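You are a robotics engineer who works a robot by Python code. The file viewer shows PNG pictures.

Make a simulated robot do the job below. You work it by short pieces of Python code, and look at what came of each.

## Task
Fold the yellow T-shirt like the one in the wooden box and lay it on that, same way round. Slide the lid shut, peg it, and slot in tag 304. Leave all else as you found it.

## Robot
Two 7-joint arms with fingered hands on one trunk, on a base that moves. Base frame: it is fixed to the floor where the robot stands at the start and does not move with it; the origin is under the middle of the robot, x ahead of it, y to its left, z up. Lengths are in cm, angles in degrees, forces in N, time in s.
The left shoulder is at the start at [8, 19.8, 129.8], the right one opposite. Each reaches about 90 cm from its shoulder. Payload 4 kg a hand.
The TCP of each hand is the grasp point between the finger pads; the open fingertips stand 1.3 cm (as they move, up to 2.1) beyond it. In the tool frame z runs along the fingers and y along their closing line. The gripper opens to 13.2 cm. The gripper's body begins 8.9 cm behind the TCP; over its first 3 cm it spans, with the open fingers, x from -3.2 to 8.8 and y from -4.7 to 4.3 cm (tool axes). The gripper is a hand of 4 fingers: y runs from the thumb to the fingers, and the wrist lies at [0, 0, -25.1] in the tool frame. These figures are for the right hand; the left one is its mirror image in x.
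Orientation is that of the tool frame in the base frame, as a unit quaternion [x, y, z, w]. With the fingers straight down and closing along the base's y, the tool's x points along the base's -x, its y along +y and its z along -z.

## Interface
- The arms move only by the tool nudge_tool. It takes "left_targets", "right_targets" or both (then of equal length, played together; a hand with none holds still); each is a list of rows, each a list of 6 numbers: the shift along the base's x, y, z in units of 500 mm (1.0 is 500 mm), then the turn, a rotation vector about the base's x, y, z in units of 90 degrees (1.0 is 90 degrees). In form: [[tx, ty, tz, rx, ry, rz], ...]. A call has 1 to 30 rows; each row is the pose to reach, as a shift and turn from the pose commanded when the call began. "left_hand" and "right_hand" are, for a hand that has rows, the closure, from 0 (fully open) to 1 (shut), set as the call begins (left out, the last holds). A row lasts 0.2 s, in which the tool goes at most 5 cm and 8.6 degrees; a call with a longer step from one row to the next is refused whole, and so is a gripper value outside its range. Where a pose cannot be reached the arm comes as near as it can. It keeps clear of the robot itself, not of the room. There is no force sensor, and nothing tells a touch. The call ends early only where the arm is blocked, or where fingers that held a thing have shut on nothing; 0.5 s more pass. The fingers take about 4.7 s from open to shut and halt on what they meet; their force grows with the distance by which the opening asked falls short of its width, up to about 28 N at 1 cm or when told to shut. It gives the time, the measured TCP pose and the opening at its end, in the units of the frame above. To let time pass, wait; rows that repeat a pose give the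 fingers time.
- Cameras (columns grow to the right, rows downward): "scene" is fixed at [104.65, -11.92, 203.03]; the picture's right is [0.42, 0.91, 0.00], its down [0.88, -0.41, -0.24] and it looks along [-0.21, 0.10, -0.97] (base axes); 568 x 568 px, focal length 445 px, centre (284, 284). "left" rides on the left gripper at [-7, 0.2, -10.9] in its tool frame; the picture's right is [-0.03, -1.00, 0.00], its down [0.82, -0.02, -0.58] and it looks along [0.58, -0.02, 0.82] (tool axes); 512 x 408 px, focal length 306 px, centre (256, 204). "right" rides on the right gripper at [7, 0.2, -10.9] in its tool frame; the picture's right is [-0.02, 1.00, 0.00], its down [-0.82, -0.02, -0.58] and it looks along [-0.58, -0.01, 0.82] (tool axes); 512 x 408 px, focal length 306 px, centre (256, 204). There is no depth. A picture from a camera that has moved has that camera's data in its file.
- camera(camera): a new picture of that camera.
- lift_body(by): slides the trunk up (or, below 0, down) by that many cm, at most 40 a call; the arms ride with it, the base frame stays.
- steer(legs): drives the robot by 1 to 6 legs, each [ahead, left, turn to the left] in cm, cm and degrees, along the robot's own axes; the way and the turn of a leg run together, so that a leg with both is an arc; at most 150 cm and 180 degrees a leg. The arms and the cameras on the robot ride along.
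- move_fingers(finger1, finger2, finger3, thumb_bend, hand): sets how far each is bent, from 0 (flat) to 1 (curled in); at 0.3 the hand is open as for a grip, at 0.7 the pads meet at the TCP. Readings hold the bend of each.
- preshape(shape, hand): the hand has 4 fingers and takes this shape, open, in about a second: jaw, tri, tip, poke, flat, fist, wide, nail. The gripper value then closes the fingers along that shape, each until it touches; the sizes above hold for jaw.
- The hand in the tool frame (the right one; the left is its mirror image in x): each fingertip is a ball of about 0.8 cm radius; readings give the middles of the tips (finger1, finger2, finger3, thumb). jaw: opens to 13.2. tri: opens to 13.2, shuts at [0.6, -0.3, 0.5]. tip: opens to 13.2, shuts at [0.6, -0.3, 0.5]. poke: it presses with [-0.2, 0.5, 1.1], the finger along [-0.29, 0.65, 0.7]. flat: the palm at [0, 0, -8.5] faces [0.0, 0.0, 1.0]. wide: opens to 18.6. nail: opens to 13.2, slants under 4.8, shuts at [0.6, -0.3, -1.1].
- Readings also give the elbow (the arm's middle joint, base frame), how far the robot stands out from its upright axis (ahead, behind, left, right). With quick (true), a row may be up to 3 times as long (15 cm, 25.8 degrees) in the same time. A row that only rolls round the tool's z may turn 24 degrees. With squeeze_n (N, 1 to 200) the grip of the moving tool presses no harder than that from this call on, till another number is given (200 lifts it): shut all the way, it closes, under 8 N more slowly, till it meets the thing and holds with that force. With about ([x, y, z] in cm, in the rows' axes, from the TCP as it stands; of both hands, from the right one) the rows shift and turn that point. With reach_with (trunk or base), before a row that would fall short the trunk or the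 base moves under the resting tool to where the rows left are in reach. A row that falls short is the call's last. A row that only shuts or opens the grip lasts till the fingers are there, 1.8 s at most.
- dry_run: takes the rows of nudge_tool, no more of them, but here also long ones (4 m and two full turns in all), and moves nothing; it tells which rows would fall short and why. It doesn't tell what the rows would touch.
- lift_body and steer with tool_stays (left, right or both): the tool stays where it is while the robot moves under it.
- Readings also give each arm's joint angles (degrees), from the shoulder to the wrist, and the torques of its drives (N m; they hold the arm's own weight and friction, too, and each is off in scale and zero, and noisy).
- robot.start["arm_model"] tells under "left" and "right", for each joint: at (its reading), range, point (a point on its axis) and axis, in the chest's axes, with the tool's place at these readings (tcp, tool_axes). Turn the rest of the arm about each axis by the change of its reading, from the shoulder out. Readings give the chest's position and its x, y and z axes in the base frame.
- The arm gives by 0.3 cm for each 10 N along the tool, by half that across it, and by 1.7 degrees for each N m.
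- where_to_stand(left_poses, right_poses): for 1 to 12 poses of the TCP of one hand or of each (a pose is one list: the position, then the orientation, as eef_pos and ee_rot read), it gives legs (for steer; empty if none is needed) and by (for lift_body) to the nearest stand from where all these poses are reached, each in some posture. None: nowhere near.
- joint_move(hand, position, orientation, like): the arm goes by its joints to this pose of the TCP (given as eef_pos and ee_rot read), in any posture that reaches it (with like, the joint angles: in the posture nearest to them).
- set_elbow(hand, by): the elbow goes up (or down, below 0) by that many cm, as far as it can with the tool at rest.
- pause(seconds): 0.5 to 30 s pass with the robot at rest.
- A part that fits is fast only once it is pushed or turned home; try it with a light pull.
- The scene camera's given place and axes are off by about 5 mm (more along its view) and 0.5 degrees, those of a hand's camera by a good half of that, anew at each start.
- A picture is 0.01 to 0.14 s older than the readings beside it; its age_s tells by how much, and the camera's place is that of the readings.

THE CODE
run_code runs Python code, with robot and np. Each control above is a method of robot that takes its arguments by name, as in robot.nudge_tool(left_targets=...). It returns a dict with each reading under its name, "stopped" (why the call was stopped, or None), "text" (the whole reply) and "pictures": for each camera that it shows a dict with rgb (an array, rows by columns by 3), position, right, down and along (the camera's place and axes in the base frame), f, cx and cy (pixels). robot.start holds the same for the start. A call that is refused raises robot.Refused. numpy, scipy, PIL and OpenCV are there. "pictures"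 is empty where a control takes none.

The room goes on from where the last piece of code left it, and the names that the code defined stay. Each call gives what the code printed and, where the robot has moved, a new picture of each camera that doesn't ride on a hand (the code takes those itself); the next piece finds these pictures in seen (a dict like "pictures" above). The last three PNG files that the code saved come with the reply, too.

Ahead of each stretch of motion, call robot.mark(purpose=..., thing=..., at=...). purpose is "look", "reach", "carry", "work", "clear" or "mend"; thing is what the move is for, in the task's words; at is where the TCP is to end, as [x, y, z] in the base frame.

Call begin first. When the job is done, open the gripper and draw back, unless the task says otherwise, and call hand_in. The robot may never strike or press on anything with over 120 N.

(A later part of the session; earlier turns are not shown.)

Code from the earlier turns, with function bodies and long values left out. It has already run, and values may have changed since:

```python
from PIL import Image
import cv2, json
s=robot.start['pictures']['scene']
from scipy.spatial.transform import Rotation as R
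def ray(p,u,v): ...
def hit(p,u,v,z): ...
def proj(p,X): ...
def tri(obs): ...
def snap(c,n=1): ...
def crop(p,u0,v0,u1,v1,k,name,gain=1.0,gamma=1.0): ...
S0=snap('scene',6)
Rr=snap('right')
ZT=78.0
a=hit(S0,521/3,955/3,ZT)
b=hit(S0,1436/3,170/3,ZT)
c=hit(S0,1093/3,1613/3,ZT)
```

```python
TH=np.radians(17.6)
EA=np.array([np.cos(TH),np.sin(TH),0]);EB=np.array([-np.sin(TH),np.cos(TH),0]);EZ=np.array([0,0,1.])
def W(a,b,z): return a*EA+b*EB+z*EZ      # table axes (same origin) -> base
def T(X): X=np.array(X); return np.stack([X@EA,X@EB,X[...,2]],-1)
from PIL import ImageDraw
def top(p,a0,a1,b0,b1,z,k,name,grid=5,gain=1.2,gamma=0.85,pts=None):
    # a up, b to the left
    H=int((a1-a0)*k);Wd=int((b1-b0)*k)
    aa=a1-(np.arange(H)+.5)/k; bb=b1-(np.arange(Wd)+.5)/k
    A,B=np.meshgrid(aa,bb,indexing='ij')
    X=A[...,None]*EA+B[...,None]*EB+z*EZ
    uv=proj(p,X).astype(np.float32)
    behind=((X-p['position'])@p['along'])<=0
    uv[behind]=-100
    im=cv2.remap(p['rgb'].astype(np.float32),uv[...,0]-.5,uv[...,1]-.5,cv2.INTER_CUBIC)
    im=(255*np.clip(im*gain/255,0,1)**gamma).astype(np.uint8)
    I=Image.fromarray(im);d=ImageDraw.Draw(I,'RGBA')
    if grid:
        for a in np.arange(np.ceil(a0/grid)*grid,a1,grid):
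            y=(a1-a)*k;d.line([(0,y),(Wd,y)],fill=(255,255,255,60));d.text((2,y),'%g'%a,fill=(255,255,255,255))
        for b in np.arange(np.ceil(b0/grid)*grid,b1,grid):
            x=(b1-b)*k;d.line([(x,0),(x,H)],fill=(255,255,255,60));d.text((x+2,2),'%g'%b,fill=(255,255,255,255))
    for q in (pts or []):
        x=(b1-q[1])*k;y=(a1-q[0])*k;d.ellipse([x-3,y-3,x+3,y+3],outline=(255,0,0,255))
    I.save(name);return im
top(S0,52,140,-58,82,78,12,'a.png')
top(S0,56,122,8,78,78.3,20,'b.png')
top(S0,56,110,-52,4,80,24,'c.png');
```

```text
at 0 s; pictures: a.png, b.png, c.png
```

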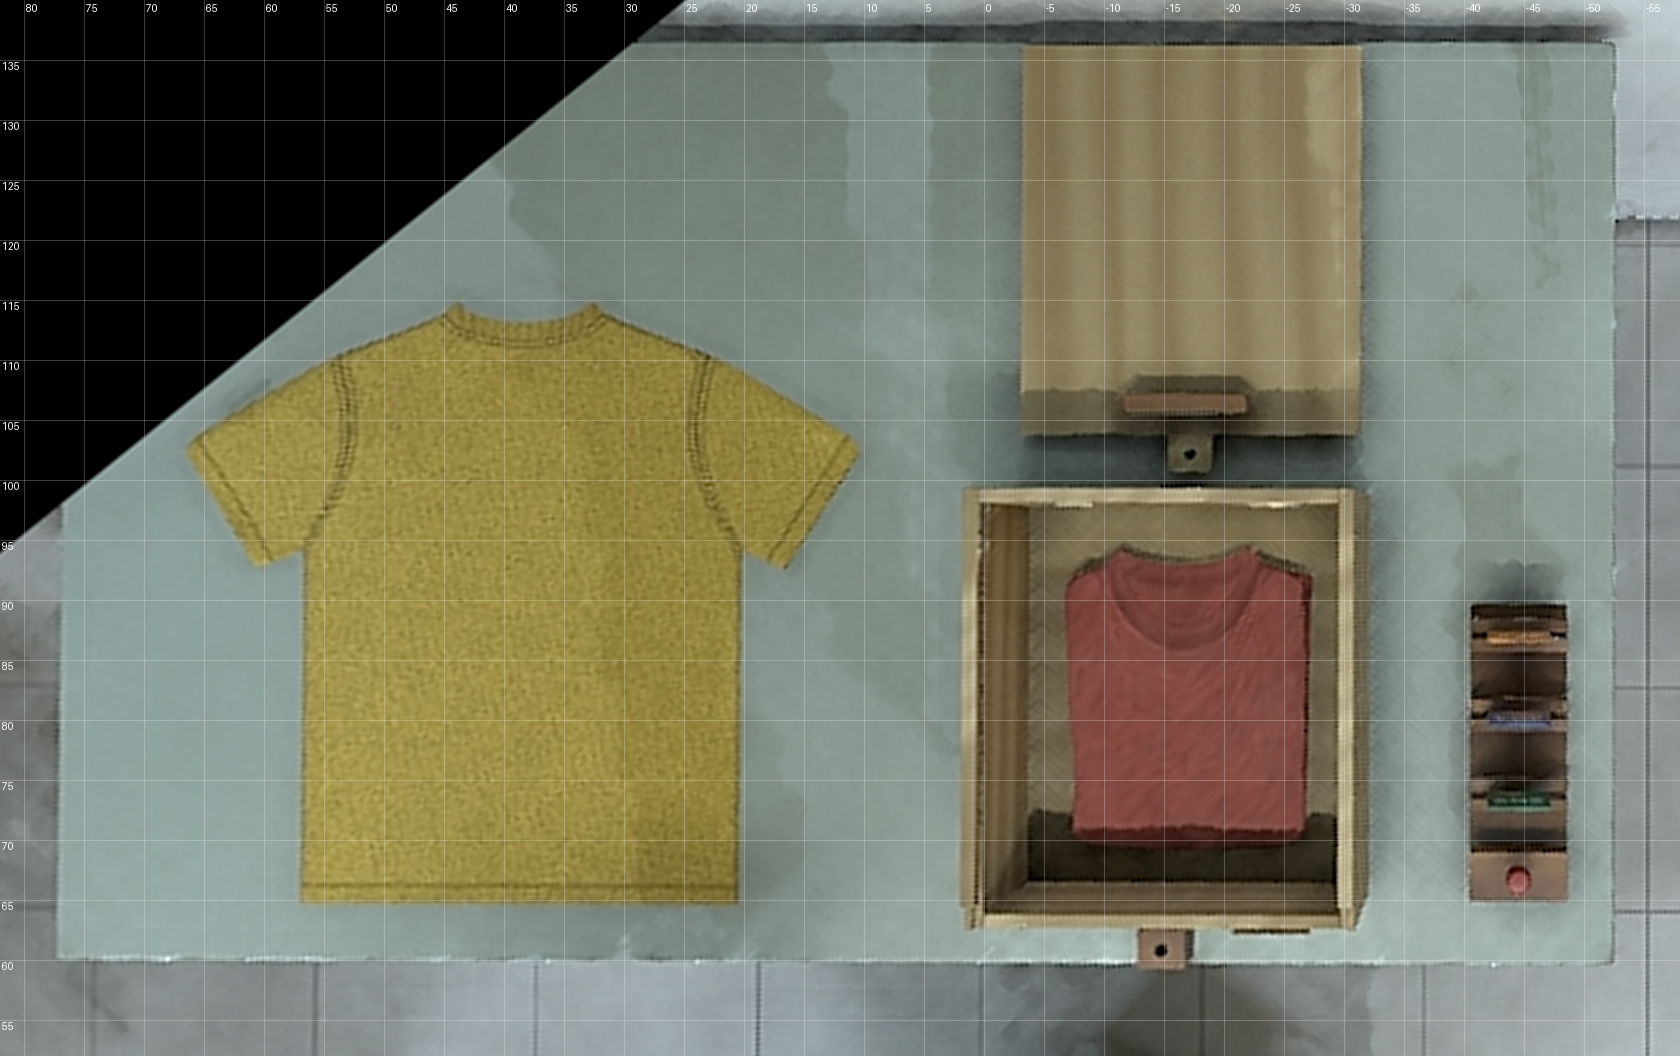

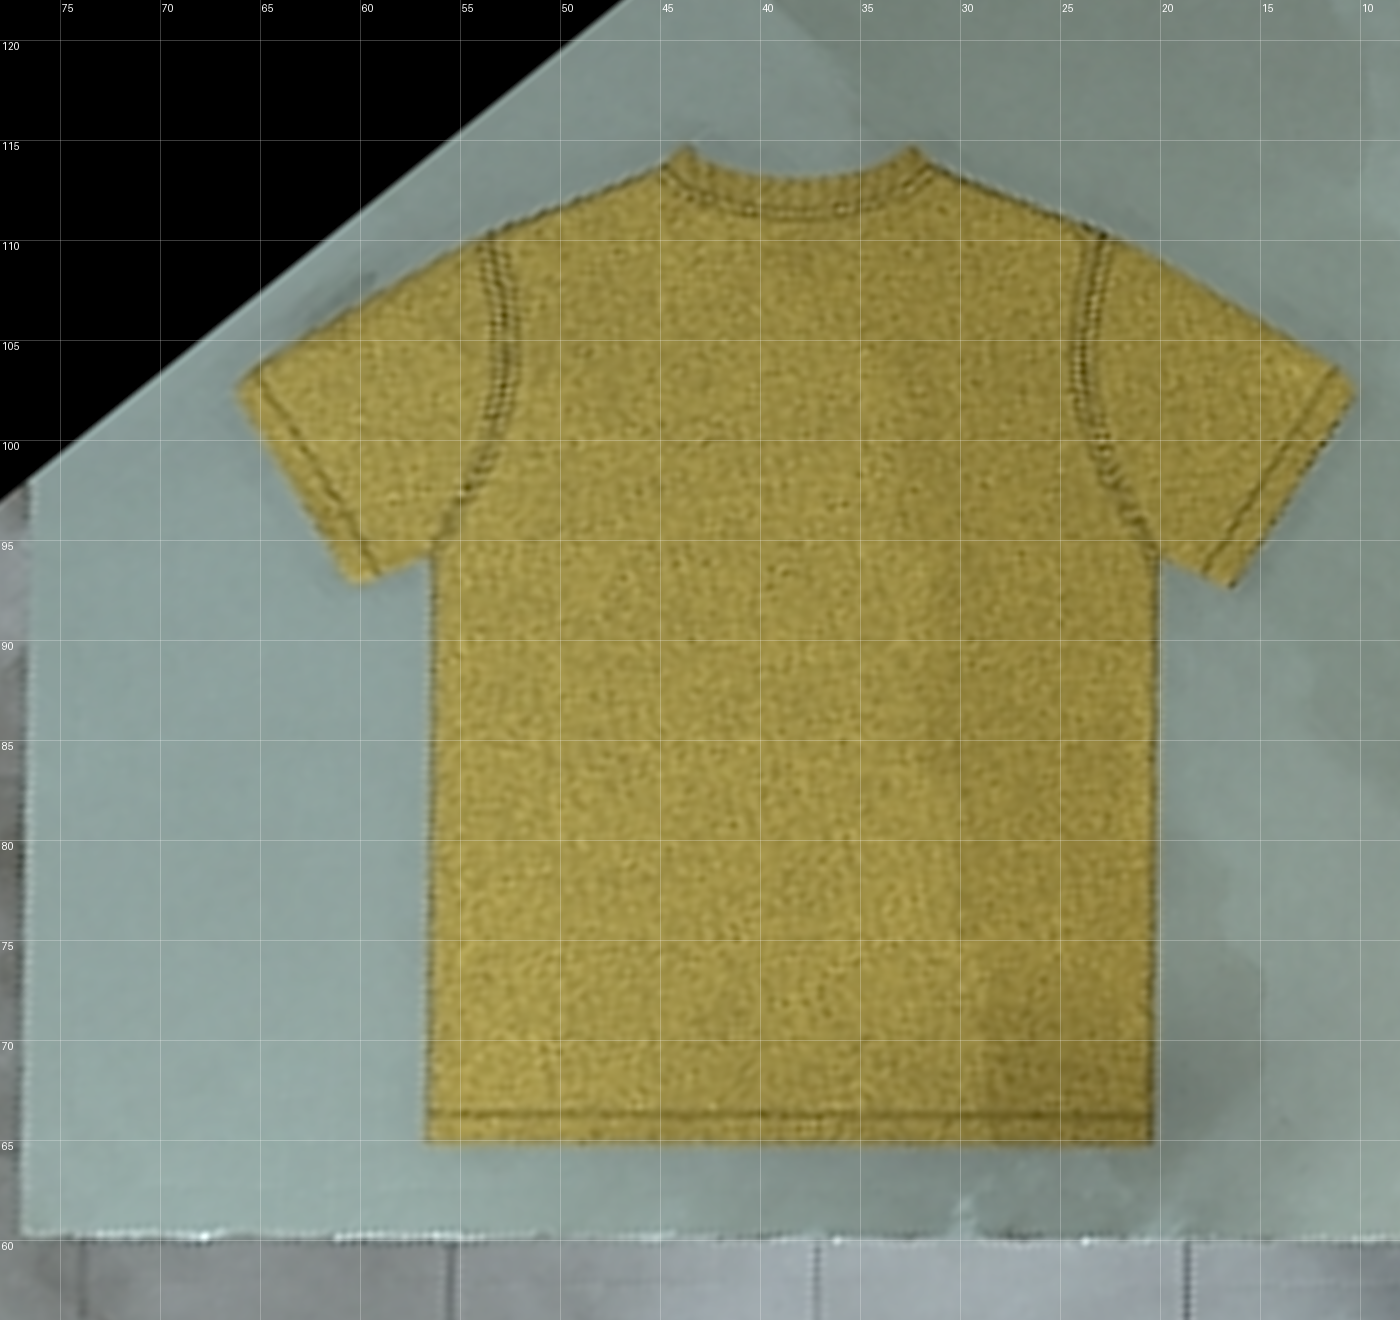

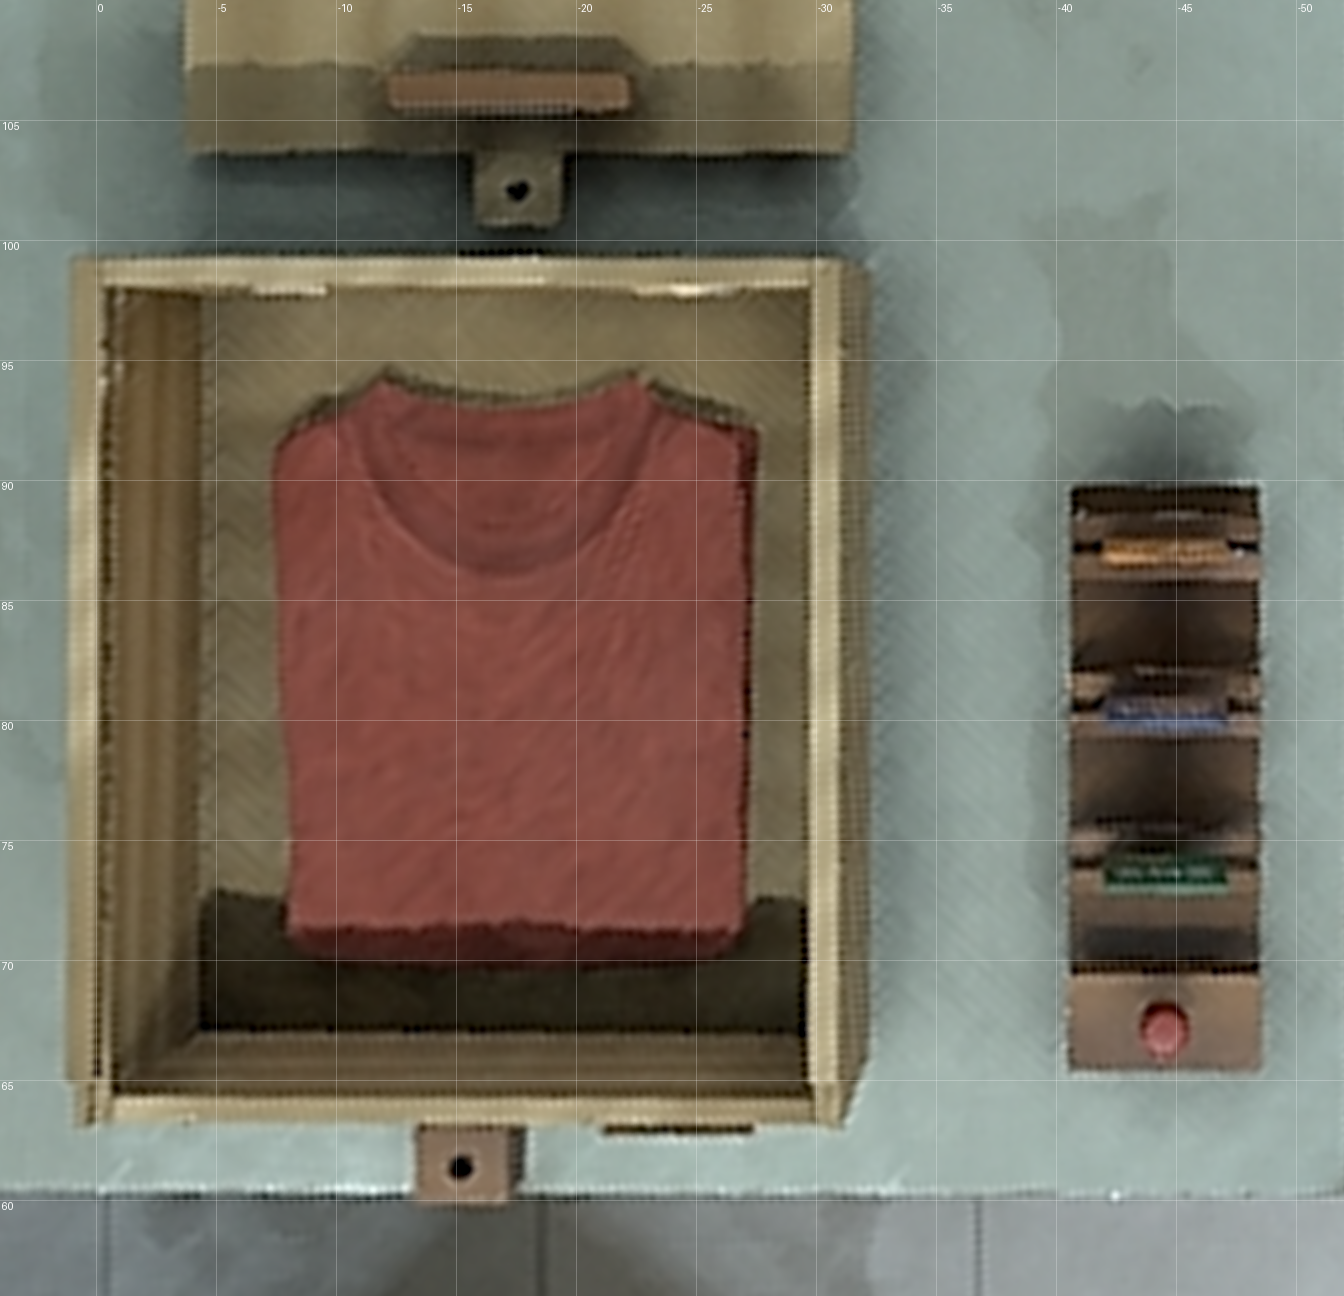

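```python
from scipy.optimize import least_squares
AM=robot.start['arm_model']
def fk(h,q,full=False):
    m=AM[h];Rm=np.eye(3);t=np.zeros(3);pts=[]
    for i in range(7):
        p=np.array(m['point'][i]);ax=np.array(m['axis'][i]);ax=ax/np.linalg.norm(ax)
        pts.append(Rm@p+t)
        Ri=R.from_rotvec(ax*np.radians(q[i]-m['at'][i])).as_matrix()
        t=Rm@(p-Ri@p)+t;Rm=Rm@Ri
    P=Rm@np.array(m['tcp'])+t;O=Rm@np.array(m['tool_axes']).T
    return (P,O,np.array(pts)) if full else (P,O)
def ori(yaw=0,tilt=(0,0)):
    # fingers down; yaw about vertical relative to table axes; tilt = rotation vector (deg) about table a and b
    return R.from_rotvec(np.radians(tilt[0]*EA+tilt[1]*EB))*R.from_euler('z',np.degrees(TH)+yaw,degrees=True)*R.from_quat([0,1,0,0])
def ik(h,Pw,Ow,stand,q0=None):
    # stand: a,b,heading rel. table, chest z
    Rc=R.from_euler('z',np.degrees(TH)+stand[2],degrees=True).as_matrix();c=W(stand[0],stand[1],stand[3])
    P=Rc.T@(Pw-c);O=Rc.T@Ow.as_matrix()
    rg=np.array(AM[h]['range']);q0=np.array(AM[h]['at'] if q0 is None else q0,float)
    def f(q):
        p,o=fk(h,q);return np.r_[p-P,np.degrees(R.from_matrix(o@O.T).as_rotvec())*.5,(q-q0)*.002]
    s=least_squares(f,np.clip(q0,rg[:,0]+2.1,rg[:,1]-2.1),bounds=(rg[:,0]+2,rg[:,1]-2),max_nfev=60)
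    pts=fk(h,s.x,True)[2]@Rc.T+c
    return s.x,np.linalg.norm(s.fun[:6]),T(pts)
np.set_printoptions(suppress=True,precision=2,linewidth=160)
for h in ['left','right']:
    P,O,pts=fk(h,AM[h]['at'],True);print(np.linalg.norm(np.diff(pts,axis=0),axis=1))
for stand in [(40,38,0,129.8),(42,38,0,122)]:
  print(stand)
  for h,a,b in [('left',100,63),('left',100,30),('right',67,55),('right',67,40),('right',100,14),('right',100,46),('left',67,22),('left',67,36),('left',111,45),('right',111,31),('left',66,45),('right',66,31)]:
    for yaw in ([0,-90,-180] if h=='left' else [0,90,-90]):
        q,e,pts=ik(h,W(a,b,80),ori(yaw),stand)
        print(h,a,b,yaw,q.round(0),round(e,2),pts[2].round(0),pts[3].round(0))
for d in [-10,10]:
    print(T(hit(S0,505/3,468/3,30)),T(hit(S0,690/3,400/3,30)),hit(S0,505/3,468/3,30+d),hit(S0,690/3,400/3,30+d))
```

```text
[10.   16.79 17.18 10.4  20.75  7.  ]
[10.   16.79 17.18 10.4  20.75  7.  ]
(40, 38, 0, 129.8)
left 100 63 0 [   6.   20.   37.   34.   36. -111.  121.] 0.0 [ 54.  58. 114.] [ 70.  60. 108.]
left 100 63 -90 [   6.   22.   32.   39.   37. -113.   32.] 0.0 [ 54.  58. 114.] [ 69.  60. 107.]
left 100 63 -180 [   6.   23.   28.   43.   38. -115.  -57.] 0.0 [ 54.  58. 114.] [ 69.  60. 107.]
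left 100 30 0 [-28.  55.   3.  21.  28. -94. 146.] 0.01 [ 60.  51. 120.] [ 74.  44. 115.]
left 100 30 -90 [-28.  55.   2.  22.  29. -95.  57.] 0.02 [ 60.  51. 120.] [ 74.  44. 114.]
left 100 30 -180 [-28.  56.   1.  23.  29. -96. -33.] 0.02 [ 60.  51. 120.] [ 74.  44. 114.]
right 67 55 0 [ -62.    8.   11.   90.   54. -140.   26.] 0.0 [ 49.  21. 113.] [53. 28. 99.]
right 67 55 90 [ -62.   14.   -0.   96.   56. -142.  -62.] 0.0 [ 50.  22. 114.] [53. 29. 98.]
right 67 55 -90 [ -62.   -1.   30.   77.   50. -135.  112.] 0.0 [ 48.  18. 113.] [ 53.  28. 100.]
right 67 40 0 [ -48.  -16.   17.  111.   59. -147.   18.] 0.0 [ 45.  15. 114.] [47. 18. 97.]
right 67 40 90 [ -48.   -7.    1.  120.   63. -151.  -69.] 0.0 [ 46.  17. 113.] [48. 18. 96.]
right 67 40 -90 [ -48.  -26.   36.   99.   54. -139.  102.] 0.0 [ 43.  13. 115.] [47. 18. 99.]
right 100 14 0 [   5.   37.   -6.   68.   43. -123.  -52.] 0.0 [ 58.  18. 116.] [ 69.  17. 104.]
right 100 14 90 [   5.   38.   -8.   69.   43. -123. -142.] 0.0 [ 58.  17. 117.] [ 69.  17. 104.]
right 100 14 -90 [   5.   35.   -2.   66.   43. -123.   38.] 0.0 [ 57.  18. 116.] [ 69.  17. 104.]
right 100 46 0 [-28.  60. -12.  34.  30. -98. -32.] 0.0 [ 61.  25. 121.] [ 74.  32. 113.]
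right 100 46 90 [ -28.   60.  -12.   34.   30.  -98. -122.] 0.0 [ 61.  25. 121.] [ 74.  32. 113.]
right 100 46 -90 [-28.  60. -12.  34.  30. -98.  58.] 0.0 [ 61.  25. 121.] [ 74.  32. 113.]
left 67 22 0 [-57. -18.  93.   4.  32. -93. 170.] 3.76 [ 45.  62. 114.] [ 54.  48. 113.]
left 67 22 -90 [ -62.  -15.   59.   55.   43. -123.  104.] 0.0 [ 46.  62. 114.] [ 52.  49. 104.]
left 67 22 -180 [ -62.  -11.   49.   64.   46. -127.   17.] 0.0 [ 46.  61. 113.] [ 53.  49. 102.]
left 67 36 0 [ -47.  -58.   93.   53.   35. -107.  170.] 0.84 [ 38.  68. 121.] [ 47.  59. 109.]
left 67 36 -90 [ -49.  -42.   64.   78.   44. -125.   93.] 0.0 [ 40.  66. 117.] [ 47.  59. 103.]
left 67 36 -180 [ -49.  -35.   51.   88.   49. -132.    7.] 0.0 [ 41.  65. 116.] [ 47.  59. 101.]
left 111 45 0 [-11.  68. -12.  19.  24. -84. 126.] 3.49 [ 63.  55. 124.] [ 79.  52. 117.]
left 111 45 -90 [-11.  68. -12.  19.  24. -84.  36.] 3.49 [ 63.  55. 124.] [ 79.  52. 117.]
left 111 45 -180 [-11.  68. -12.  19.  24. -84. -54.] 3.49 [ 63.  55. 124.] [ 79.  52. 117.]
right 111 31 0 [-11.  68. -12.  19.  24. -84. -54.] 3.47 [ 63.  21. 124.] [ 79.  25. 117.]
right 111 31 90 [ -11.   68.  -12.   19.   24.  -84. -144.] 3.47 [ 63.  21. 124.] [ 79.  25. 117.]
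right 111 31 -90 [-11.  68. -12.  19.  24. -84.  36.] 3.47 [ 63.  21. 124.] [ 79.  25. 117.]
left 66 45 0 [ -35.  -62.   72.   85.   39. -117.  164.] 0.0 [ 36.  66. 122.] [ 41.  63. 106.]
left 66 45 -90 [ -35.  -54.   60.   94.   43. -124.   78.] 0.0 [ 37.  66. 120.] [ 41.  63. 104.]
left 66 45 -180 [ -35.  -46.   47.  102.   47. -130.   -8.] 0.0 [ 38.  65. 118.] [ 41.  63. 101.]
right 66 31 0 [ -35.  -23.    8.  127.   58. -146.    3.] 0.0 [ 42.  15. 114.] [42. 14. 97.]
right 66 31 90 [ -35.  -18.   -2.  132.   60. -147.  -85.] 0.0 [ 44.  15. 114.] [42. 14. 97.]
right 66 31 -90 [ -35.  -33.   26.  116.   54. -140.   89.] 0.0 [ 40.  13. 116.] [41. 14. 99.]
(42, 38, 0, 122)
left 100 63 0 [   6.   11.   53.   39.   47. -130.  131.] 0.0 [ 53.  58. 106.] [ 70.  60. 102.]
left 100 63 -90 [   6.   14.   44.   49.   51. -135.   45.] 0.0 [ 54.  58. 106.] [ 70.  60. 100.]
left 100 63 -180 [   6.   18.   34.   57.   54. -141.  -41.] 0.0 [ 55.  58. 106.] [70. 60. 98.]
left 100 30 0 [ -29.   36.   33.   27.   40. -118.  159.] 0.0 [ 58.  53. 108.] [ 73.  45. 106.]
left 100 30 -90 [ -29.   37.   28.   32.   41. -120.   70.] 0.0 [ 58.  53. 109.] [ 73.  45. 105.]
left 100 30 -180 [ -29.   38.   24.   37.   42. -123.  -19.] 0.0 [ 59.  53. 109.] [ 73.  45. 104.]
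right 67 55 0 [ -65.  -11.   57.   68.   62. -150.   36.] 0.0 [ 48.  15. 106.] [54. 28. 96.]
right 67 55 90 [ -65.   -5.   43.   79.   72. -161.  -43.] 0.0 [ 49.  17. 105.] [55. 29. 94.]
right 67 55 -90 [ -65.  -17.   70.   56.   54. -140.  119.] 0.0 [ 48.  14. 106.] [54. 28. 99.]
right 67 40 0 [ -51.  -42.   65.   92.   65. -154.   27.] 0.0 [ 43.  10. 110.] [49. 17. 95.]
right 67 40 90 [ -51.  -37.   58.   97.   73. -162.  -56.] 0.0 [ 43.  10. 109.] [49. 18. 94.]
right 67 40 -90 [ -51.  -49.   75.   85.   58. -145.  109.] 0.0 [ 42.   8. 111.] [48. 17. 97.]
right 100 14 0 [   5.   28.   11.   75.   62. -150.  -33.] 0.0 [ 57.  18. 107.] [71. 17. 96.]
right 100 14 90 [   5.   34.   -2.   83.   64. -153. -121.] 0.0 [ 59.  18. 108.] [71. 17. 96.]
right 100 14 -90 [   5.   19.   32.   60.   55. -142.   50.] 0.0 [ 55.  18. 106.] [70. 17. 98.]
right 100 46 0 [ -29.   48.   -2.   58.   47. -130.  -14.] 0.0 [ 61.  24. 111.] [ 73.  31. 102.]
right 100 46 90 [ -29.   49.   -6.   60.   47. -130. -104.] 0.0 [ 61.  24. 111.] [ 73.  31. 101.]
right 100 46 -90 [ -29.   43.    8.   51.   46. -128.   75.] 0.0 [ 60.  24. 110.] [ 73.  31. 102.]
left 67 22 0 [ -55.  -31.   93.   31.   41. -107.  170.] 8.18 [ 45.  65. 108.] [ 54.  51. 103.]
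left 67 22 -90 [ -64.  -19.   71.   58.   54. -140.  119.] 0.0 [ 47.  63. 106.] [54. 49. 99.]
left 67 22 -180 [ -64.  -10.   51.   75.   67. -156.   41.] 0.0 [ 48.  60. 105.] [54. 48. 95.]
left 67 36 0 [ -44.  -64.   93.   70.   44. -119.  170.] 4.43 [ 39.  68. 115.] [ 47.  60. 102.]
left 67 36 -90 [ -52.  -48.   74.   85.   58. -145.  110.] 0.0 [ 42.  68. 111.] [49. 59. 97.]
left 67 36 -180 [ -52.  -37.   58.   97.   73. -162.   34.] 0.0 [ 43.  66. 109.] [49. 59. 94.]
left 111 45 0 [-12.  73. -10.  19.  30. -98. 132.] 0.16 [ 65.  55. 117.] [ 82.  51. 113.]
left 111 45 -90 [-12.  73. -10.  19.  30. -99.  42.] 0.16 [ 65.  55. 117.] [ 82.  51. 113.]
left 111 45 -180 [-12.  73. -10.  19.  30. -99. -48.] 0.16 [ 65.  55. 117.] [ 82.  51. 113.]
right 111 31 0 [-12.  75. -12.  19.  30. -98. -48.] 0.13 [ 66.  22. 118.] [ 82.  25. 113.]
right 111 31 90 [ -12.   74.  -12.   20.   30.  -98. -138.] 0.13 [ 66.  22. 118.] [ 82.  25. 113.]
right 111 31 -90 [-12.  75. -12.  19.  30. -98.  42.] 0.13 [ 66.  22. 118.] [ 82.  25. 113.]
left 66 45 0 [ -32.  -64.   69.  103.   52. -134.  170.] 2.53 [ 37.  66. 115.] [41. 63. 98.]
left 66 45 -90 [ -38.  -59.   65.  105.   59. -146.   97.] 0.0 [ 38.  67. 113.] [43. 63. 97.]
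left 66 45 -180 [ -38.  -48.   51.  114.   72. -162.   21.] 0.0 [ 40.  66. 111.] [43. 63. 94.]
right 66 31 0 [ -38.  -52.   56.  111.   66. -155.   14.] 0.0 [ 39.  10. 112.] [43. 13. 95.]
right 66 31 90 [ -38.  -48.   51.  115.   73. -162.  -70.] 0.0 [ 40.  11. 111.] [43. 13. 94.]
right 66 31 -90 [ -38.  -59.   66.  105.   59. -146.   96.] 0.0 [ 38.   9. 113.] [43. 13. 97.]
[-10.37 -12.92  30.  ] [-0.7  13.82 30.  ] [-12.37 -15.66  20.  ] [-11.17  14.4   20.  ]
[-10.37 -12.92  30.  ] [-0.7  13.82 30.  ] [  0.42 -15.25  40.  ] [ 1.48 11.53 40.  ]
at 0 s; pictures: none, as the robot has not moved
```

```python
last=robot.start
def upd(r):
    global last
    last=r
    if r.get('stopped'): print('STOPPED:',r['stopped'])
    return r
def pose(h): return T(np.array(last[h+'_eef_pos'])),R.from_quat(last[h+'_ee_rot'])
def stand():
    x,y,hd=last['robot x, y, heading'];t=T(np.array([x,y,0.]));return np.array([t[0],t[1],hd-np.degrees(TH),last['chest position'][2]])
def leg_to(a,b,hd):
    s=stand();d=np.array([a-s[0],b-s[1]]);th=np.radians(hd-s[2]);an=-(np.radians(s[2])+th/2)
    v=np.array([[np.cos(an),-np.sin(an)],[np.sin(an),np.cos(an)]])@d/np.sinc(th/2/np.pi)
    return [float(v[0]),float(v[1]),float(hd-s[2])]
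def show():
    print('t',last['time_s'],'stand',stand())
    for h in ['left','right']:
        p,o=pose(h);print(h,p,'w',last[h+'_gripper_width'],'q',last[h+'_joint angles'],'bend',last[h+'_bend'])
print(T(hit(S0,1360/3,0,0)),T(hit(S0,1703/3,295/3,0)))
robot.mark(purpose='reach',thing='yellow T-shirt',at=W(63,-20,98).tolist())
r=upd(robot.steer(legs=[leg_to(0,28,0)]));print(r['text']);show()
R1=snap('right',3);L1=snap('left',1)
crop(R1,0,0,512,408,3,'a.png',1.4,0.85);crop(L1,0,0,512,408,2,'b.png')
```

```text
[  3.56 169.75   0.  ] [ 86.36 167.31   0.  ]
time_s: 2.6
left_eef_pos: [21.88, 65.99, 92.11]
left_ee_rot: [-0.148, 0.989, 0.001, 0.0]
left_gripper_width: 13.2
left_shape: jaw
left_bend: [0.3, 0.3, 0.3, 0.3]
left_fingertips: [[-1.79, 7.41, 0.51], [1.8, 7.45, 0.53], [1.79, -7.4, 0.47], [-1.91, -7.49, 0.52]]
left_joint angles: [16.2, -39.1, 88.4, 64.2, 61.4, -149.5, 135.1]
left_joint torques: [-1.24, 5.8, 12.29, 5.19, 0.04, 0.17, 0.04]
left_elbow: [-3.0, 49.7, 108.5]
right_eef_pos: [65.79, -1.12, 98.21]
right_ee_rot: [-0.148, 0.989, -0.001, -0.001]
right_gripper_width: 13.2
right_shape: jaw
right_bend: [0.3, 0.3, 0.3, 0.3]
right_fingertips: [[1.78, 7.41, 0.49], [-1.8, 7.38, 0.49], [-1.76, -7.37, 0.56], [1.77, -7.35, 0.57]]
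right_joint angles: [27.1, 63.9, -3.1, 47.7, 53.1, -138.9, -63.9]
right_joint torques: [0.15, 19.42, 5.6, 4.86, -0.03, 0.26, -0.3]
right_elbow: [35.9, 4.1, 117.3]
trunk travel left (down, up): [-70.7, 13.3]
robot x, y, heading: [-8.12, 26.18, 17.2]
stands out: [69.0, 28.0, 38.0, 56.0]
chest position: [-8.26, 26.12, 129.74]
chest axes: [[0.9559, 0.2937, -0.0022], [-0.2937, 0.9559, 0.0001], [0.0022, 0.0005, 1.0]]
t 2.6 stand [  0.18  27.41  -0.4  129.74]
left [40.81 56.29 92.11] w 13.2 q [16.2, -39.1, 88.4, 64.2, 61.4, -149.5, 135.1] bend [0.3, 0.3, 0.3, 0.3]
right [ 62.37 -20.96  98.21] w 13.2 q [27.1, 63.9, -3.1, 47.7, 53.1, -138.9, -63.9] bend [0.3, 0.3, 0.3, 0.3]
at 3 s; pictures: scene, a.png, b.png
```

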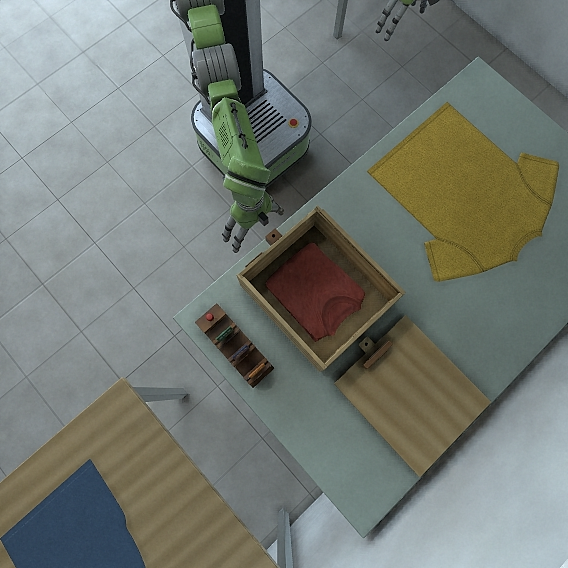

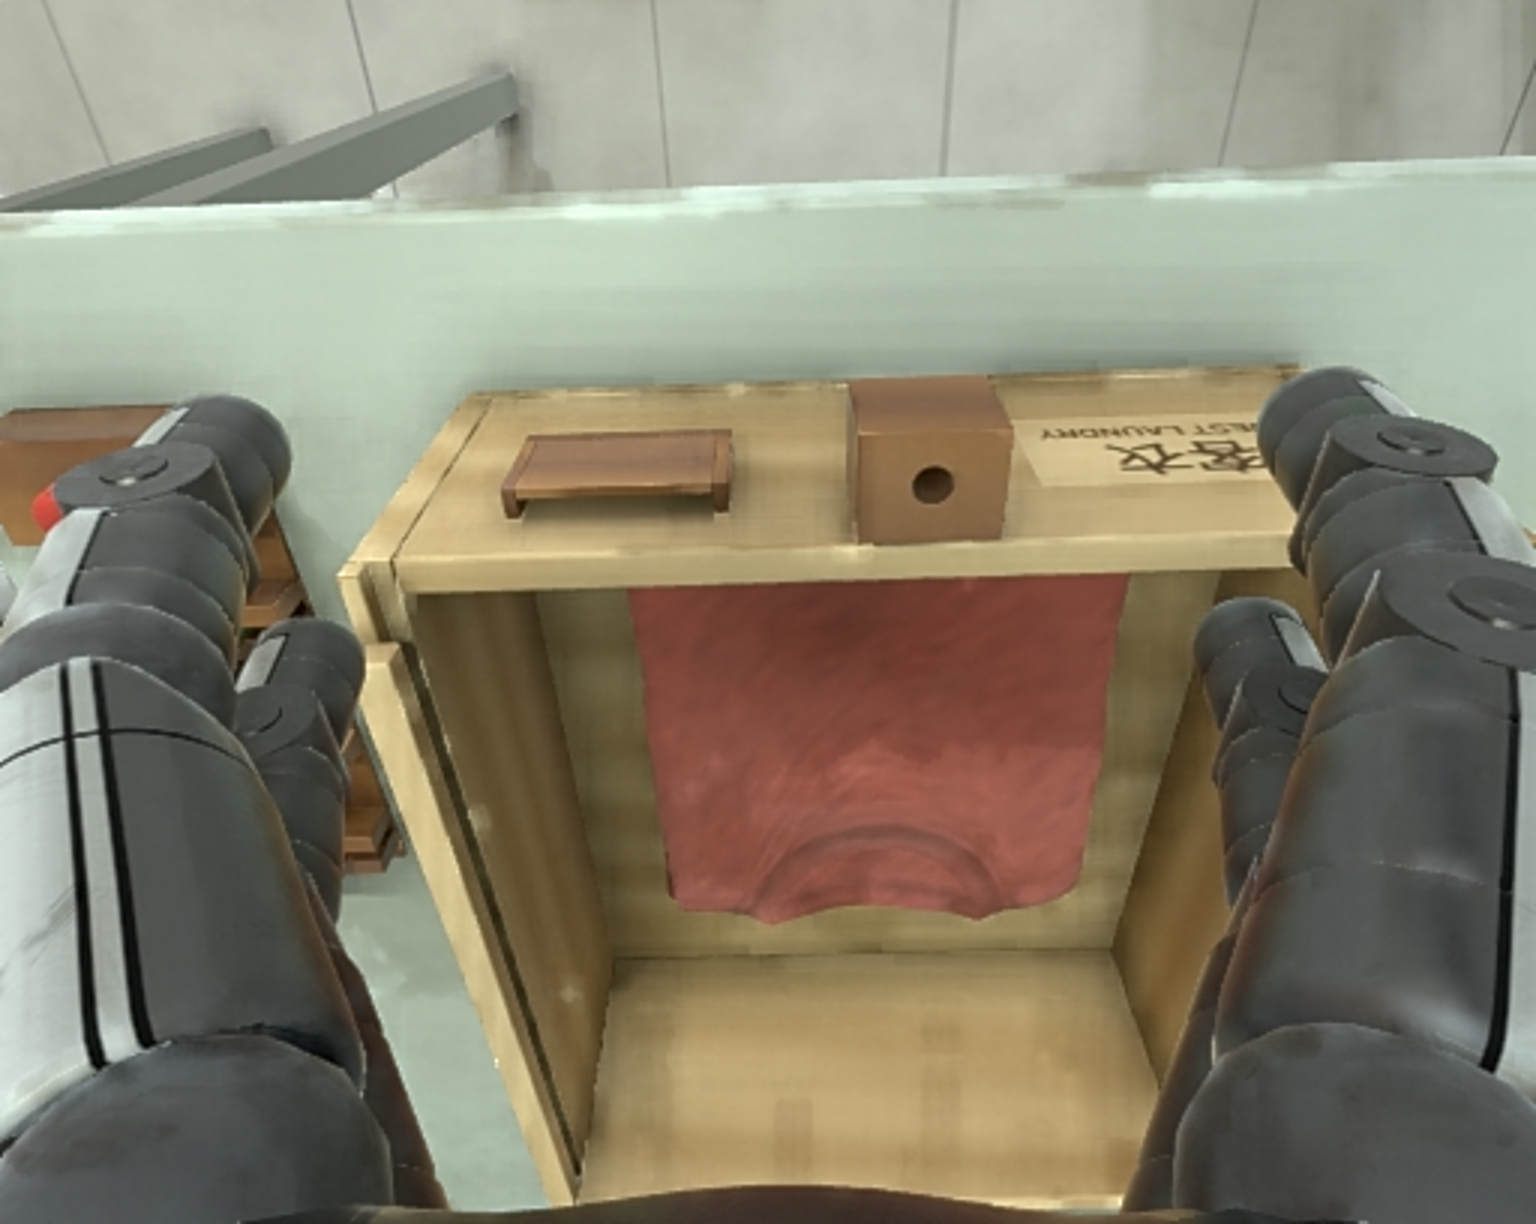

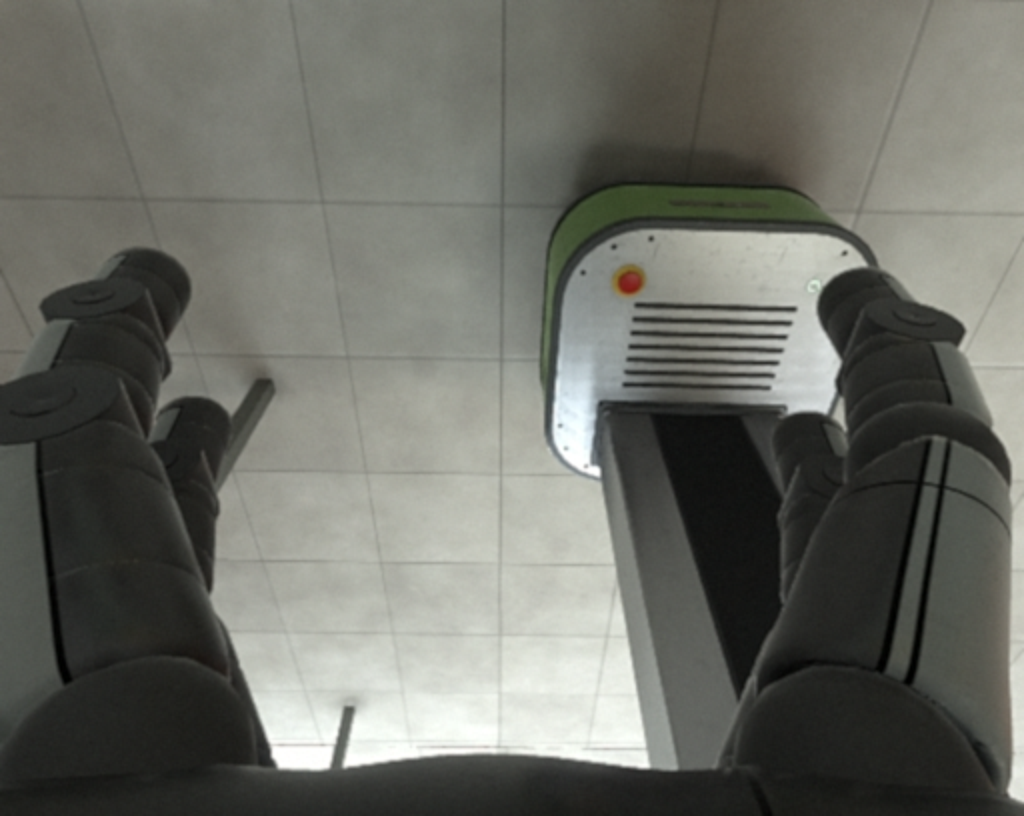

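```python
def sa(x,y): return (S0,225+x/7,195+y/7)
def r1(x,y): return (R1,x/3,y/3)
for n,(s_,r_) in dict(hole=((340,286),(932,484)),colR=((762,987),(770,922)),colL=((952,803),(985,918)),frTop=((83,565),(338,572)),frBot=((105,630),(470,393)),farIn=((700,1180),(578,1200)),lugR=((285,293),(858,437)),lugL=((350,235),(1012,430)),pockR=((145,497),(502,490)),pockL=((258,402),(730,484))).items():
    X,e=tri([sa(*s_),r1(*r_)]);print(n,T(X),e)
print('leg',T(hit(L1,131,191,0)),T(hit(L1,174,354,0)),T(hit(S0,1015/3,105/3,0)))
for z in [77,78,79]:
    print(z,[T(hit(R1,u/3,v/3,z)) for u,v in [(100,228),(1400,172),(470,393),(1300,365)]])
print([T(hit(R1,u/3,v/3,79)) for u,v in [(613,958),(1112,950)]])
S1=snap('scene',3);crop(S1,205,150,305,270,10,'a.png',1.3,.8)
for h in ['right','left']:
    P=np.array(last[h+'_eef_pos']);O=R.from_quat(last[h+'_ee_rot'])
    print((proj(S1,P+O.apply(last[h+'_fingertips']))-[205,150])*10)
```

```text
hole [ 64.6  -17.68  91.53] [array([ 0.4, -0.4]), array([-2.3, -0.3])]
colR [ 94.4  -22.34  80.56] [array([ 1.1, -0.8]), array([-2.4, -0.5])]
colL [ 94.17 -11.7   80.79] [array([ 0.9, -0.9]), array([-2.4, -0.4])]
frTop [ 66.45 -31.7   90.96] [array([ 2.1, -0.1]), array([-7.9, -3.5])]
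frBot [ 66.29 -31.62  80.1 ] [array([ 2.6, -0.3]), array([-7.1, -3.7])]
farIn [ 98.02 -30.59  91.61] [array([ 1.1, -0.6]), array([-2.4, -0.6])]
lugR [ 63.43 -19.35  91.54] [array([ 0.6, -0.4]), array([-3.3, -0.6])]
lugL [ 63.37 -16.11  91.66] [array([ 0.2, -0.3]), array([-1.6, -0. ])]
pockR [ 65.45 -28.02  89.09] [array([ 1.9, -0.3]), array([-6.7, -2.9])]
pockL [ 65.45 -22.39  89.34] [array([ 1.4, -0.7]), array([-5.7, -1.6])]
leg [-19.47 105.68   0.  ] [-142.16  105.44    0.  ] [-23.04 106.41   0.  ]
77 [array([ 61.8 , -43.08,  77.  ]), array([61.55, -0.71, 77.  ]), array([ 67.89, -32.1 ,  77.  ]), array([67.86, -2.  , 77.  ])]
78 [array([ 61.6 , -42.38,  78.  ]), array([61.36, -1.33, 78.  ]), array([ 67.51, -31.75,  78.  ]), array([67.47, -2.58, 78.  ])]
79 [array([ 61.4 , -41.69,  79.  ]), array([61.17, -1.95, 79.  ]), array([ 67.12, -31.39,  79.  ]), array([67.09, -3.16, 79.  ])]
[array([ 99.56, -30.74,  79.  ]), array([99.74, -3.57, 79.  ])]
[[ 701.24  559.86]
 [ 794.34  658.52]
 [ 351.21 1029.79]
 [ 259.73  928.81]]
[[ 2193.13 -1368.82]
 [ 2108.42 -1441.61]
 [ 1762.72 -1168.71]
 [ 1848.13 -1088.19]]
at 3 s; pictures: a.png
```

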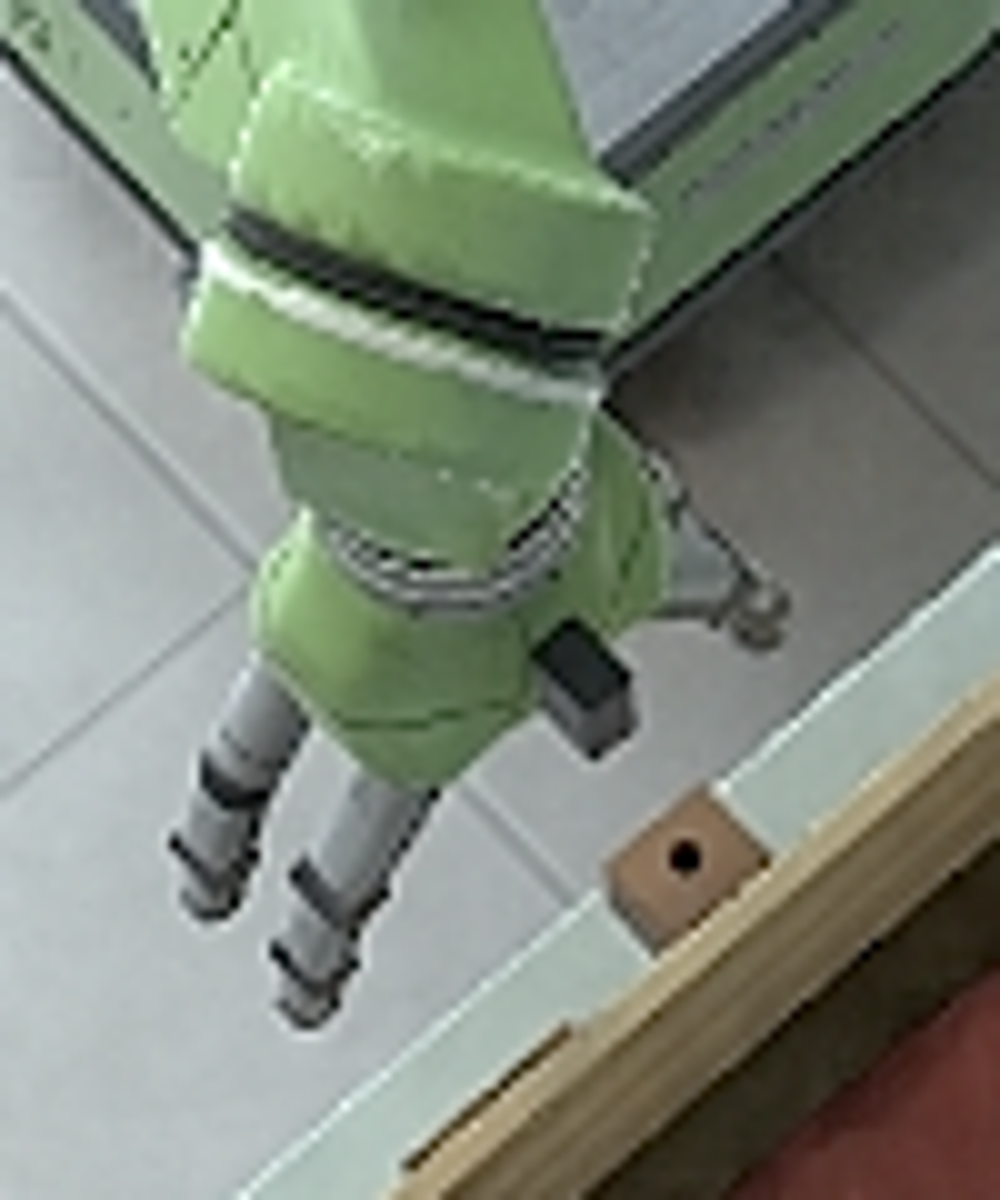

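```python
CMD={}
def sync(*hs):
    for h in hs or ['left','right']: CMD[h]=pose(h)
sync()
from scipy.spatial.transform import Slerp
def Wv(p): return W(*p)
def rows_of(h,poses):
    p0,o0=CMD[h]
    return [list(map(float,np.r_[Wv(np.array(p)-p0)/50,(o*o0.inv()).as_rotvec()/(np.pi/2)])) for p,o in poses]
def path(h,keys,n=None,step=4.0,astep=7.5,ease=True,smooth=0):
    # keys: list of (pos,rot); even pace along the polyline with soft start and stop
    ks=[CMD[h]]+[(np.array(p,float),o) for p,o in keys]
    d=[max(np.linalg.norm(b[0]-a[0])/step,np.degrees((b[1]*a[1].inv()).magnitude())/astep,1e-3) for a,b in zip(ks[:-1],ks[1:])]
    s=np.r_[0,np.cumsum(d)]
    if n is None: return int(np.ceil(s[-1]*(1.15 if ease else 1)))+(1 if ease else 0)
    t=np.arange(1,n+1)/n
    if ease:
        tt=np.linspace(0,1,401);v=np.minimum(1,np.minimum(tt,1-tt)/0.13+.05);c=np.cumsum(v);c=(c-c[0])/(c[-1]-c[0]);t=np.interp(t,tt,c)
    P=np.array([k[0] for k in ks]);sl=Slerp(s,R.concatenate([k[1] for k in ks]))
    out=[]
    for x in t*s[-1]:
        w=min(smooth,x,s[-1]-x);xs=np.linspace(x-w,x+w,9)
        out.append((np.array([np.interp(xs,s,P[:,i]).mean() for i in range(3)]),sl(min(x,s[-1]))))
    return out
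def clos(w): return float(np.clip(1-w/13.2,0,1))
def play(L=None,Rr=None,lw=None,rw=None,dry=False,**kw):
    n=len(L if L is not None else Rr);r=None
    for i in range(0,n,30):
        a=dict(kw)
        if L is not None:a['left_targets']=rows_of('left',L[i:i+30])
        if Rr is not None:a['right_targets']=rows_of('right',Rr[i:i+30])
        if dry:
            r=robot.dry_run(**{k:v for k,v in a.items() if k.endswith('targets')});print(r['text']);continue
        if lw is not None and i==0:a['left_hand']=clos(lw)
        if rw is not None and i==0:a['right_hand']=clos(rw)
        r=upd(robot.nudge_tool(**a))
        for h,Q in (('left',L),('right',Rr)):
            if Q is not None:
                CMD[h]=Q[i:i+30][-1];p,o=pose(h)
                e=p-CMD[h][0];ea=np.degrees((o*CMD[h][1].inv()).magnitude())
                if np.linalg.norm(e)>.3 or ea>1.5:print(h,'off by',e,round(ea,1))
        if r.get('stopped') or 'short' in r['text']:
            print(r['text'][:600]);break
    return r
def go(L=None,Rr=None,lw=None,rw=None,n=None,step=4.0,astep=7.5,smooth=1.0,dry=False,**kw):
    if n is None:n=max(path(h,K,None,step,astep) for h,K in (('left',L),('right',Rr)) if K is not None)
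    return play(None if L is None else path('left',L,n,step,astep,smooth=smooth),None if Rr is None else path('right',Rr,n,step,astep,smooth=smooth),lw,rw,dry,**kw)
def mark(pu,th,at): robot.mark(purpose=pu,thing=th,at=[round(float(x),1) for x in Wv(at)])
for st in [(44,45,0,124),(44,45,0,129.8),(45,44,10,124)]:
    print(st)
    for h,p,o in [('right',(99,60.5,80),ori(33)),('right',(99,48,91),ori(0)),('right',(99,37,81),ori(-33,(25,0))),('left',(67.5,54,80),ori(-180)),('left',(67.5,44,81),ori(-180))]:
        q,e,pts=ik(h,Wv(p),o,st);print(h,p,q.round(0),round(e,2),pts[2].round(0),pts[3].round(0),pts[5].round(0))
print(robot.dry_run(left_targets=rows_of('left',[(np.array([23.7,36.6,95]),ori(-179))]),right_targets=rows_of('right',[(np.array([55,43,95]),ori(33))]))['text'])
```

```text
(44, 45, 0, 124)
right (99, 60.5, 80) [ -37.   54.   -8.   50.   41. -119.  -46.] 0.0 [ 63.  33. 114.] [ 74.  42. 105.] [ 99.  60. 105.]
right (99, 48, 91) [ -26.   21.   51.   42.   64. -153.   -0.] 0.0 [ 57.  28. 108.] [ 73.  35. 107.] [ 99.  48. 116.]
right (99, 37, 81) [  -1.   17.   18.   76.   79. -139.    6.] 0.0 [ 57.  25. 108.] [69. 26. 96.] [ 99.  26. 104.]
left (67.5, 54, 80) [ -34.  -41.   34.  125.   72. -162.   17.] 0.0 [ 43.  71. 111.] [44. 70. 94.] [ 68.  54. 105.]
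left (67.5, 44, 81) [ -53.  -37.   51.  103.   73. -162.   35.] 0.0 [ 46.  73. 111.] [50. 67. 95.] [ 68.  44. 106.]
(44, 45, 0, 129.8)
right (99, 60.5, 80) [ -37.   59.  -12.   36.   31. -100.  -55.] 0.0 [ 63.  34. 121.] [ 75.  43. 112.] [ 99.  60. 105.]
right (99, 48, 91) [ -26.   27.   25.   61.   61. -149.   -3.] 0.0 [ 58.  29. 115.] [ 72.  35. 107.] [ 99.  48. 116.]
right (99, 37, 81) [  -1.   23.    1.   79.   70. -126.   -6.] 0.0 [ 58.  25. 114.] [ 68.  26. 101.] [ 99.  26. 104.]
left (67.5, 54, 80) [ -34.  -52.   46.  108.   45. -127.  -10.] 0.0 [ 41.  72. 120.] [ 42.  71. 102.] [ 68.  54. 105.]
left (67.5, 44, 81) [ -53.  -40.   51.   95.   50. -135.   13.] 0.0 [ 45.  73. 117.] [ 49.  68. 101.] [ 68.  44. 106.]
(45, 44, 10, 124)
right (99, 60.5, 80) [ -29.   42.   -2.   65.   48. -132.  -36.] 0.0 [ 65.  33. 112.] [ 75.  41. 101.] [ 99.  60. 105.]
right (99, 48, 91) [ -17.    7.   68.   41.   66. -154.    3.] 0.0 [ 58.  27. 107.] [ 73.  35. 106.] [ 99.  48. 116.]
right (99, 37, 81) [   9.    4.   29.   79.   83. -143.   10.] 0.0 [ 57.  26. 107.] [69. 26. 95.] [ 99.  26. 104.]
left (67.5, 54, 80) [105. -64. -24. 145.  39. -81. 170.] 16.13 [ 56.  51. 117.] [ 63.  36. 113.] [53. 57. 93.]
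left (67.5, 44, 81) [105. -64. -24. 144.  38. -90. 170.] 19.58 [ 56.  51. 117.] [ 63.  36. 113.] [53. 57. 93.]
left hand would fall short: row 1 (row 1: the arm would meet the robot's body; short by 23.3 cm and 159.0 degrees; the last pose is in reach with the trunk moved by 5.0 cm; with reach_with the robot looks for a place from which the rows are in reach)
left fingertips at the last pose, as now bent (base frame): [[12.1, 34.4, 94.5], [15.5, 35.6, 94.5], [10.8, 49.6, 94.5], [7.4, 48.5, 94.5]]
right fingertips at the last pose, as now bent (base frame): [[32.4, 60.9, 94.6], [34.7, 63.7, 94.6], [46.1, 54.3, 94.6], [43.9, 51.5, 94.6]]
at 3 s; pictures: scene
```

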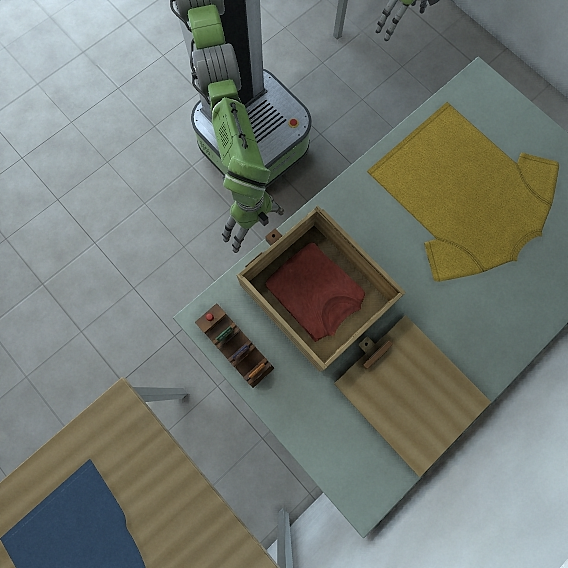

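```python
def dry(h,keys):
    r=robot.dry_run(**{h+'_targets':rows_of(h,[(np.array(p,float),o) for p,o in keys])});t=r['text'].split('\n')[0];return t[:260]
s=stand()
for da in [24,27,30]:
  for z in [80,86,92]:
    print(da,z,dry('left',[((s[0]+38,s[1]+22,90),ori(-90)),((s[0]+36,s[1]+14,z),ori(-180)),((s[0]+da,s[1]+9,z),ori(-180)),((s[0]+da,s[1]-1,z),ori(-180))]))
```

```text
24 80 every row is in reach
24 86 every row is in reach
24 92 every row is in reach
27 80 every row is in reach
27 86 every row is in reach
27 92 every row is in reach
30 80 every row is in reach
30 86 every row is in reach
30 92 every row is in reach
at 3 s; pictures: scene
```

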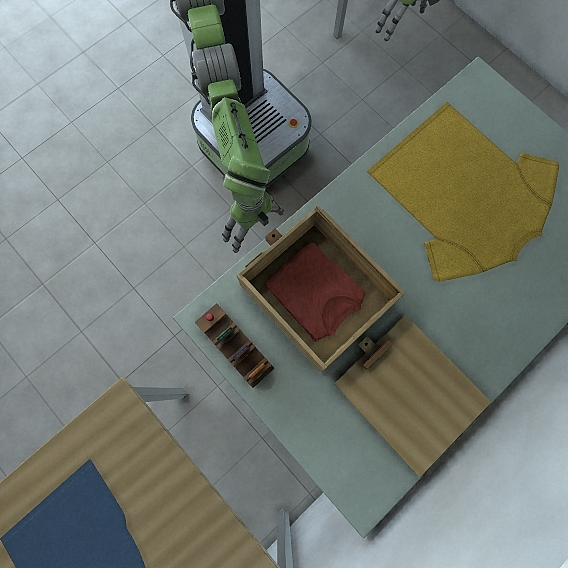

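```python
s=stand()
mark('reach','yellow T-shirt',(99,60,93))
go(L=[((s[0]+35,s[1]+20,91),ori(-90)),((s[0]+24,s[1]+9,90),ori(-180))],Rr=[((s[0]+58,s[1]-18,97),ori(15)),((s[0]+53.5,s[1]+14,93),ori(33))],lw=3.5,rw=3.5,smooth=3,astep=8)
show();print(last['left_fingertips'],last['right_fingertips'])
R2=snap('right',2)
r=upd(robot.steer(legs=[leg_to(45,45,0)]));sync();show();print(r['text'][:200])
R3=snap('right',3);L3=snap('left',3);S3=snap('scene',3)
crop(R2,0,0,512,408,2,'a.png',1.2,0.9);crop(R3,0,0,512,408,2,'b.png',1.2,0.9);crop(L3,0,0,512,408,2,'c.png',1.2,.9)
```

```text
left off by [14.37 16.55  1.73] 145.4
right off by [  6.59 -48.     4.72] 26.4
time_s: 5.2
left_eef_pos: [20.73, 62.14, 91.73]
left_ee_rot: [0.148, 0.989, 0.001, 0.001]
left_gripper_width: 3.38
left_shape: jaw
left_bend: [0.6, 0.6, 0.6, 0.6]
left_fingertips: [[-1.87, 2.44, 0.52], [1.79, 2.41, 0.52], [1.83, -2.5, 0.53], [-1.84, -2.54, 0.6]]
left_joint angles: [11.6, -40.2, 77.5, 80.3, 72.0, -161.5, 116.4]
left_joint torques: [-1.09, 4.25, 11.36, 5.39, 0.15, 0.03, 0.04]
left_elbow: [-4.7, 48.3, 106.0]
left hand out of reach, approached as far as the arm can: row 7 (row 7: the arm would meet the robot's body; short by 0.8 cm and 7.0 degrees)
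right_eef_pos: [59.44, 11.94, 97
t 5.2 stand [  0.17  27.4   -0.4  129.97]
left [38.55 52.96 91.73] w 3.38 q [11.6, -40.2, 77.5, 80.3, 72.0, -161.5, 116.4] bend [0.6, 0.6, 0.6, 0.6]
right [60.27 -6.59 97.72] w 3.45 q [14.5, 33.1, 30.6, 54.7, 75.5, -165.2, -36.2] bend [0.6, 0.6, 0.6, 0.59]
[[-1.87, 2.44, 0.52], [1.79, 2.41, 0.52], [1.83, -2.5, 0.53], [-1.84, -2.54, 0.6]] [[1.74, 2.59, 0.47], [-1.82, 2.56, 0.53], [-1.75, -2.45, 0.53], [1.85, -2.61, 0.55]]
t 8.5 stand [ 43.62  45.12   0.3  129.97]
left [81.86 71.61 91.84] w 3.38 q [11.5, -40.4, 77.7, 80.4, 72.0, -161.5, 116.5] bend [0.59, 0.59, 0.59, 0.6]
right [104.61  12.44  97.8 ] w 3.5 q [14.6, 33.0, 30.7, 54.7, 75.6, -165.3, -36.2] bend [0.59, 0.59, 0.59, 0.59]
time_s: 8.5
left_eef_pos: [56.38, 93.01, 91.84]
left_ee_rot: [0.139, 0.99, 0.001, 0.001]
left_gripper_width: 3.38
left_shape: jaw
left_bend: [0.59, 0.59, 0.59, 0.6]
left_fingertips: [[-1.87, 2.44, 0.5
at 9 s; pictures: scene, a.png, b.png, c.png
```

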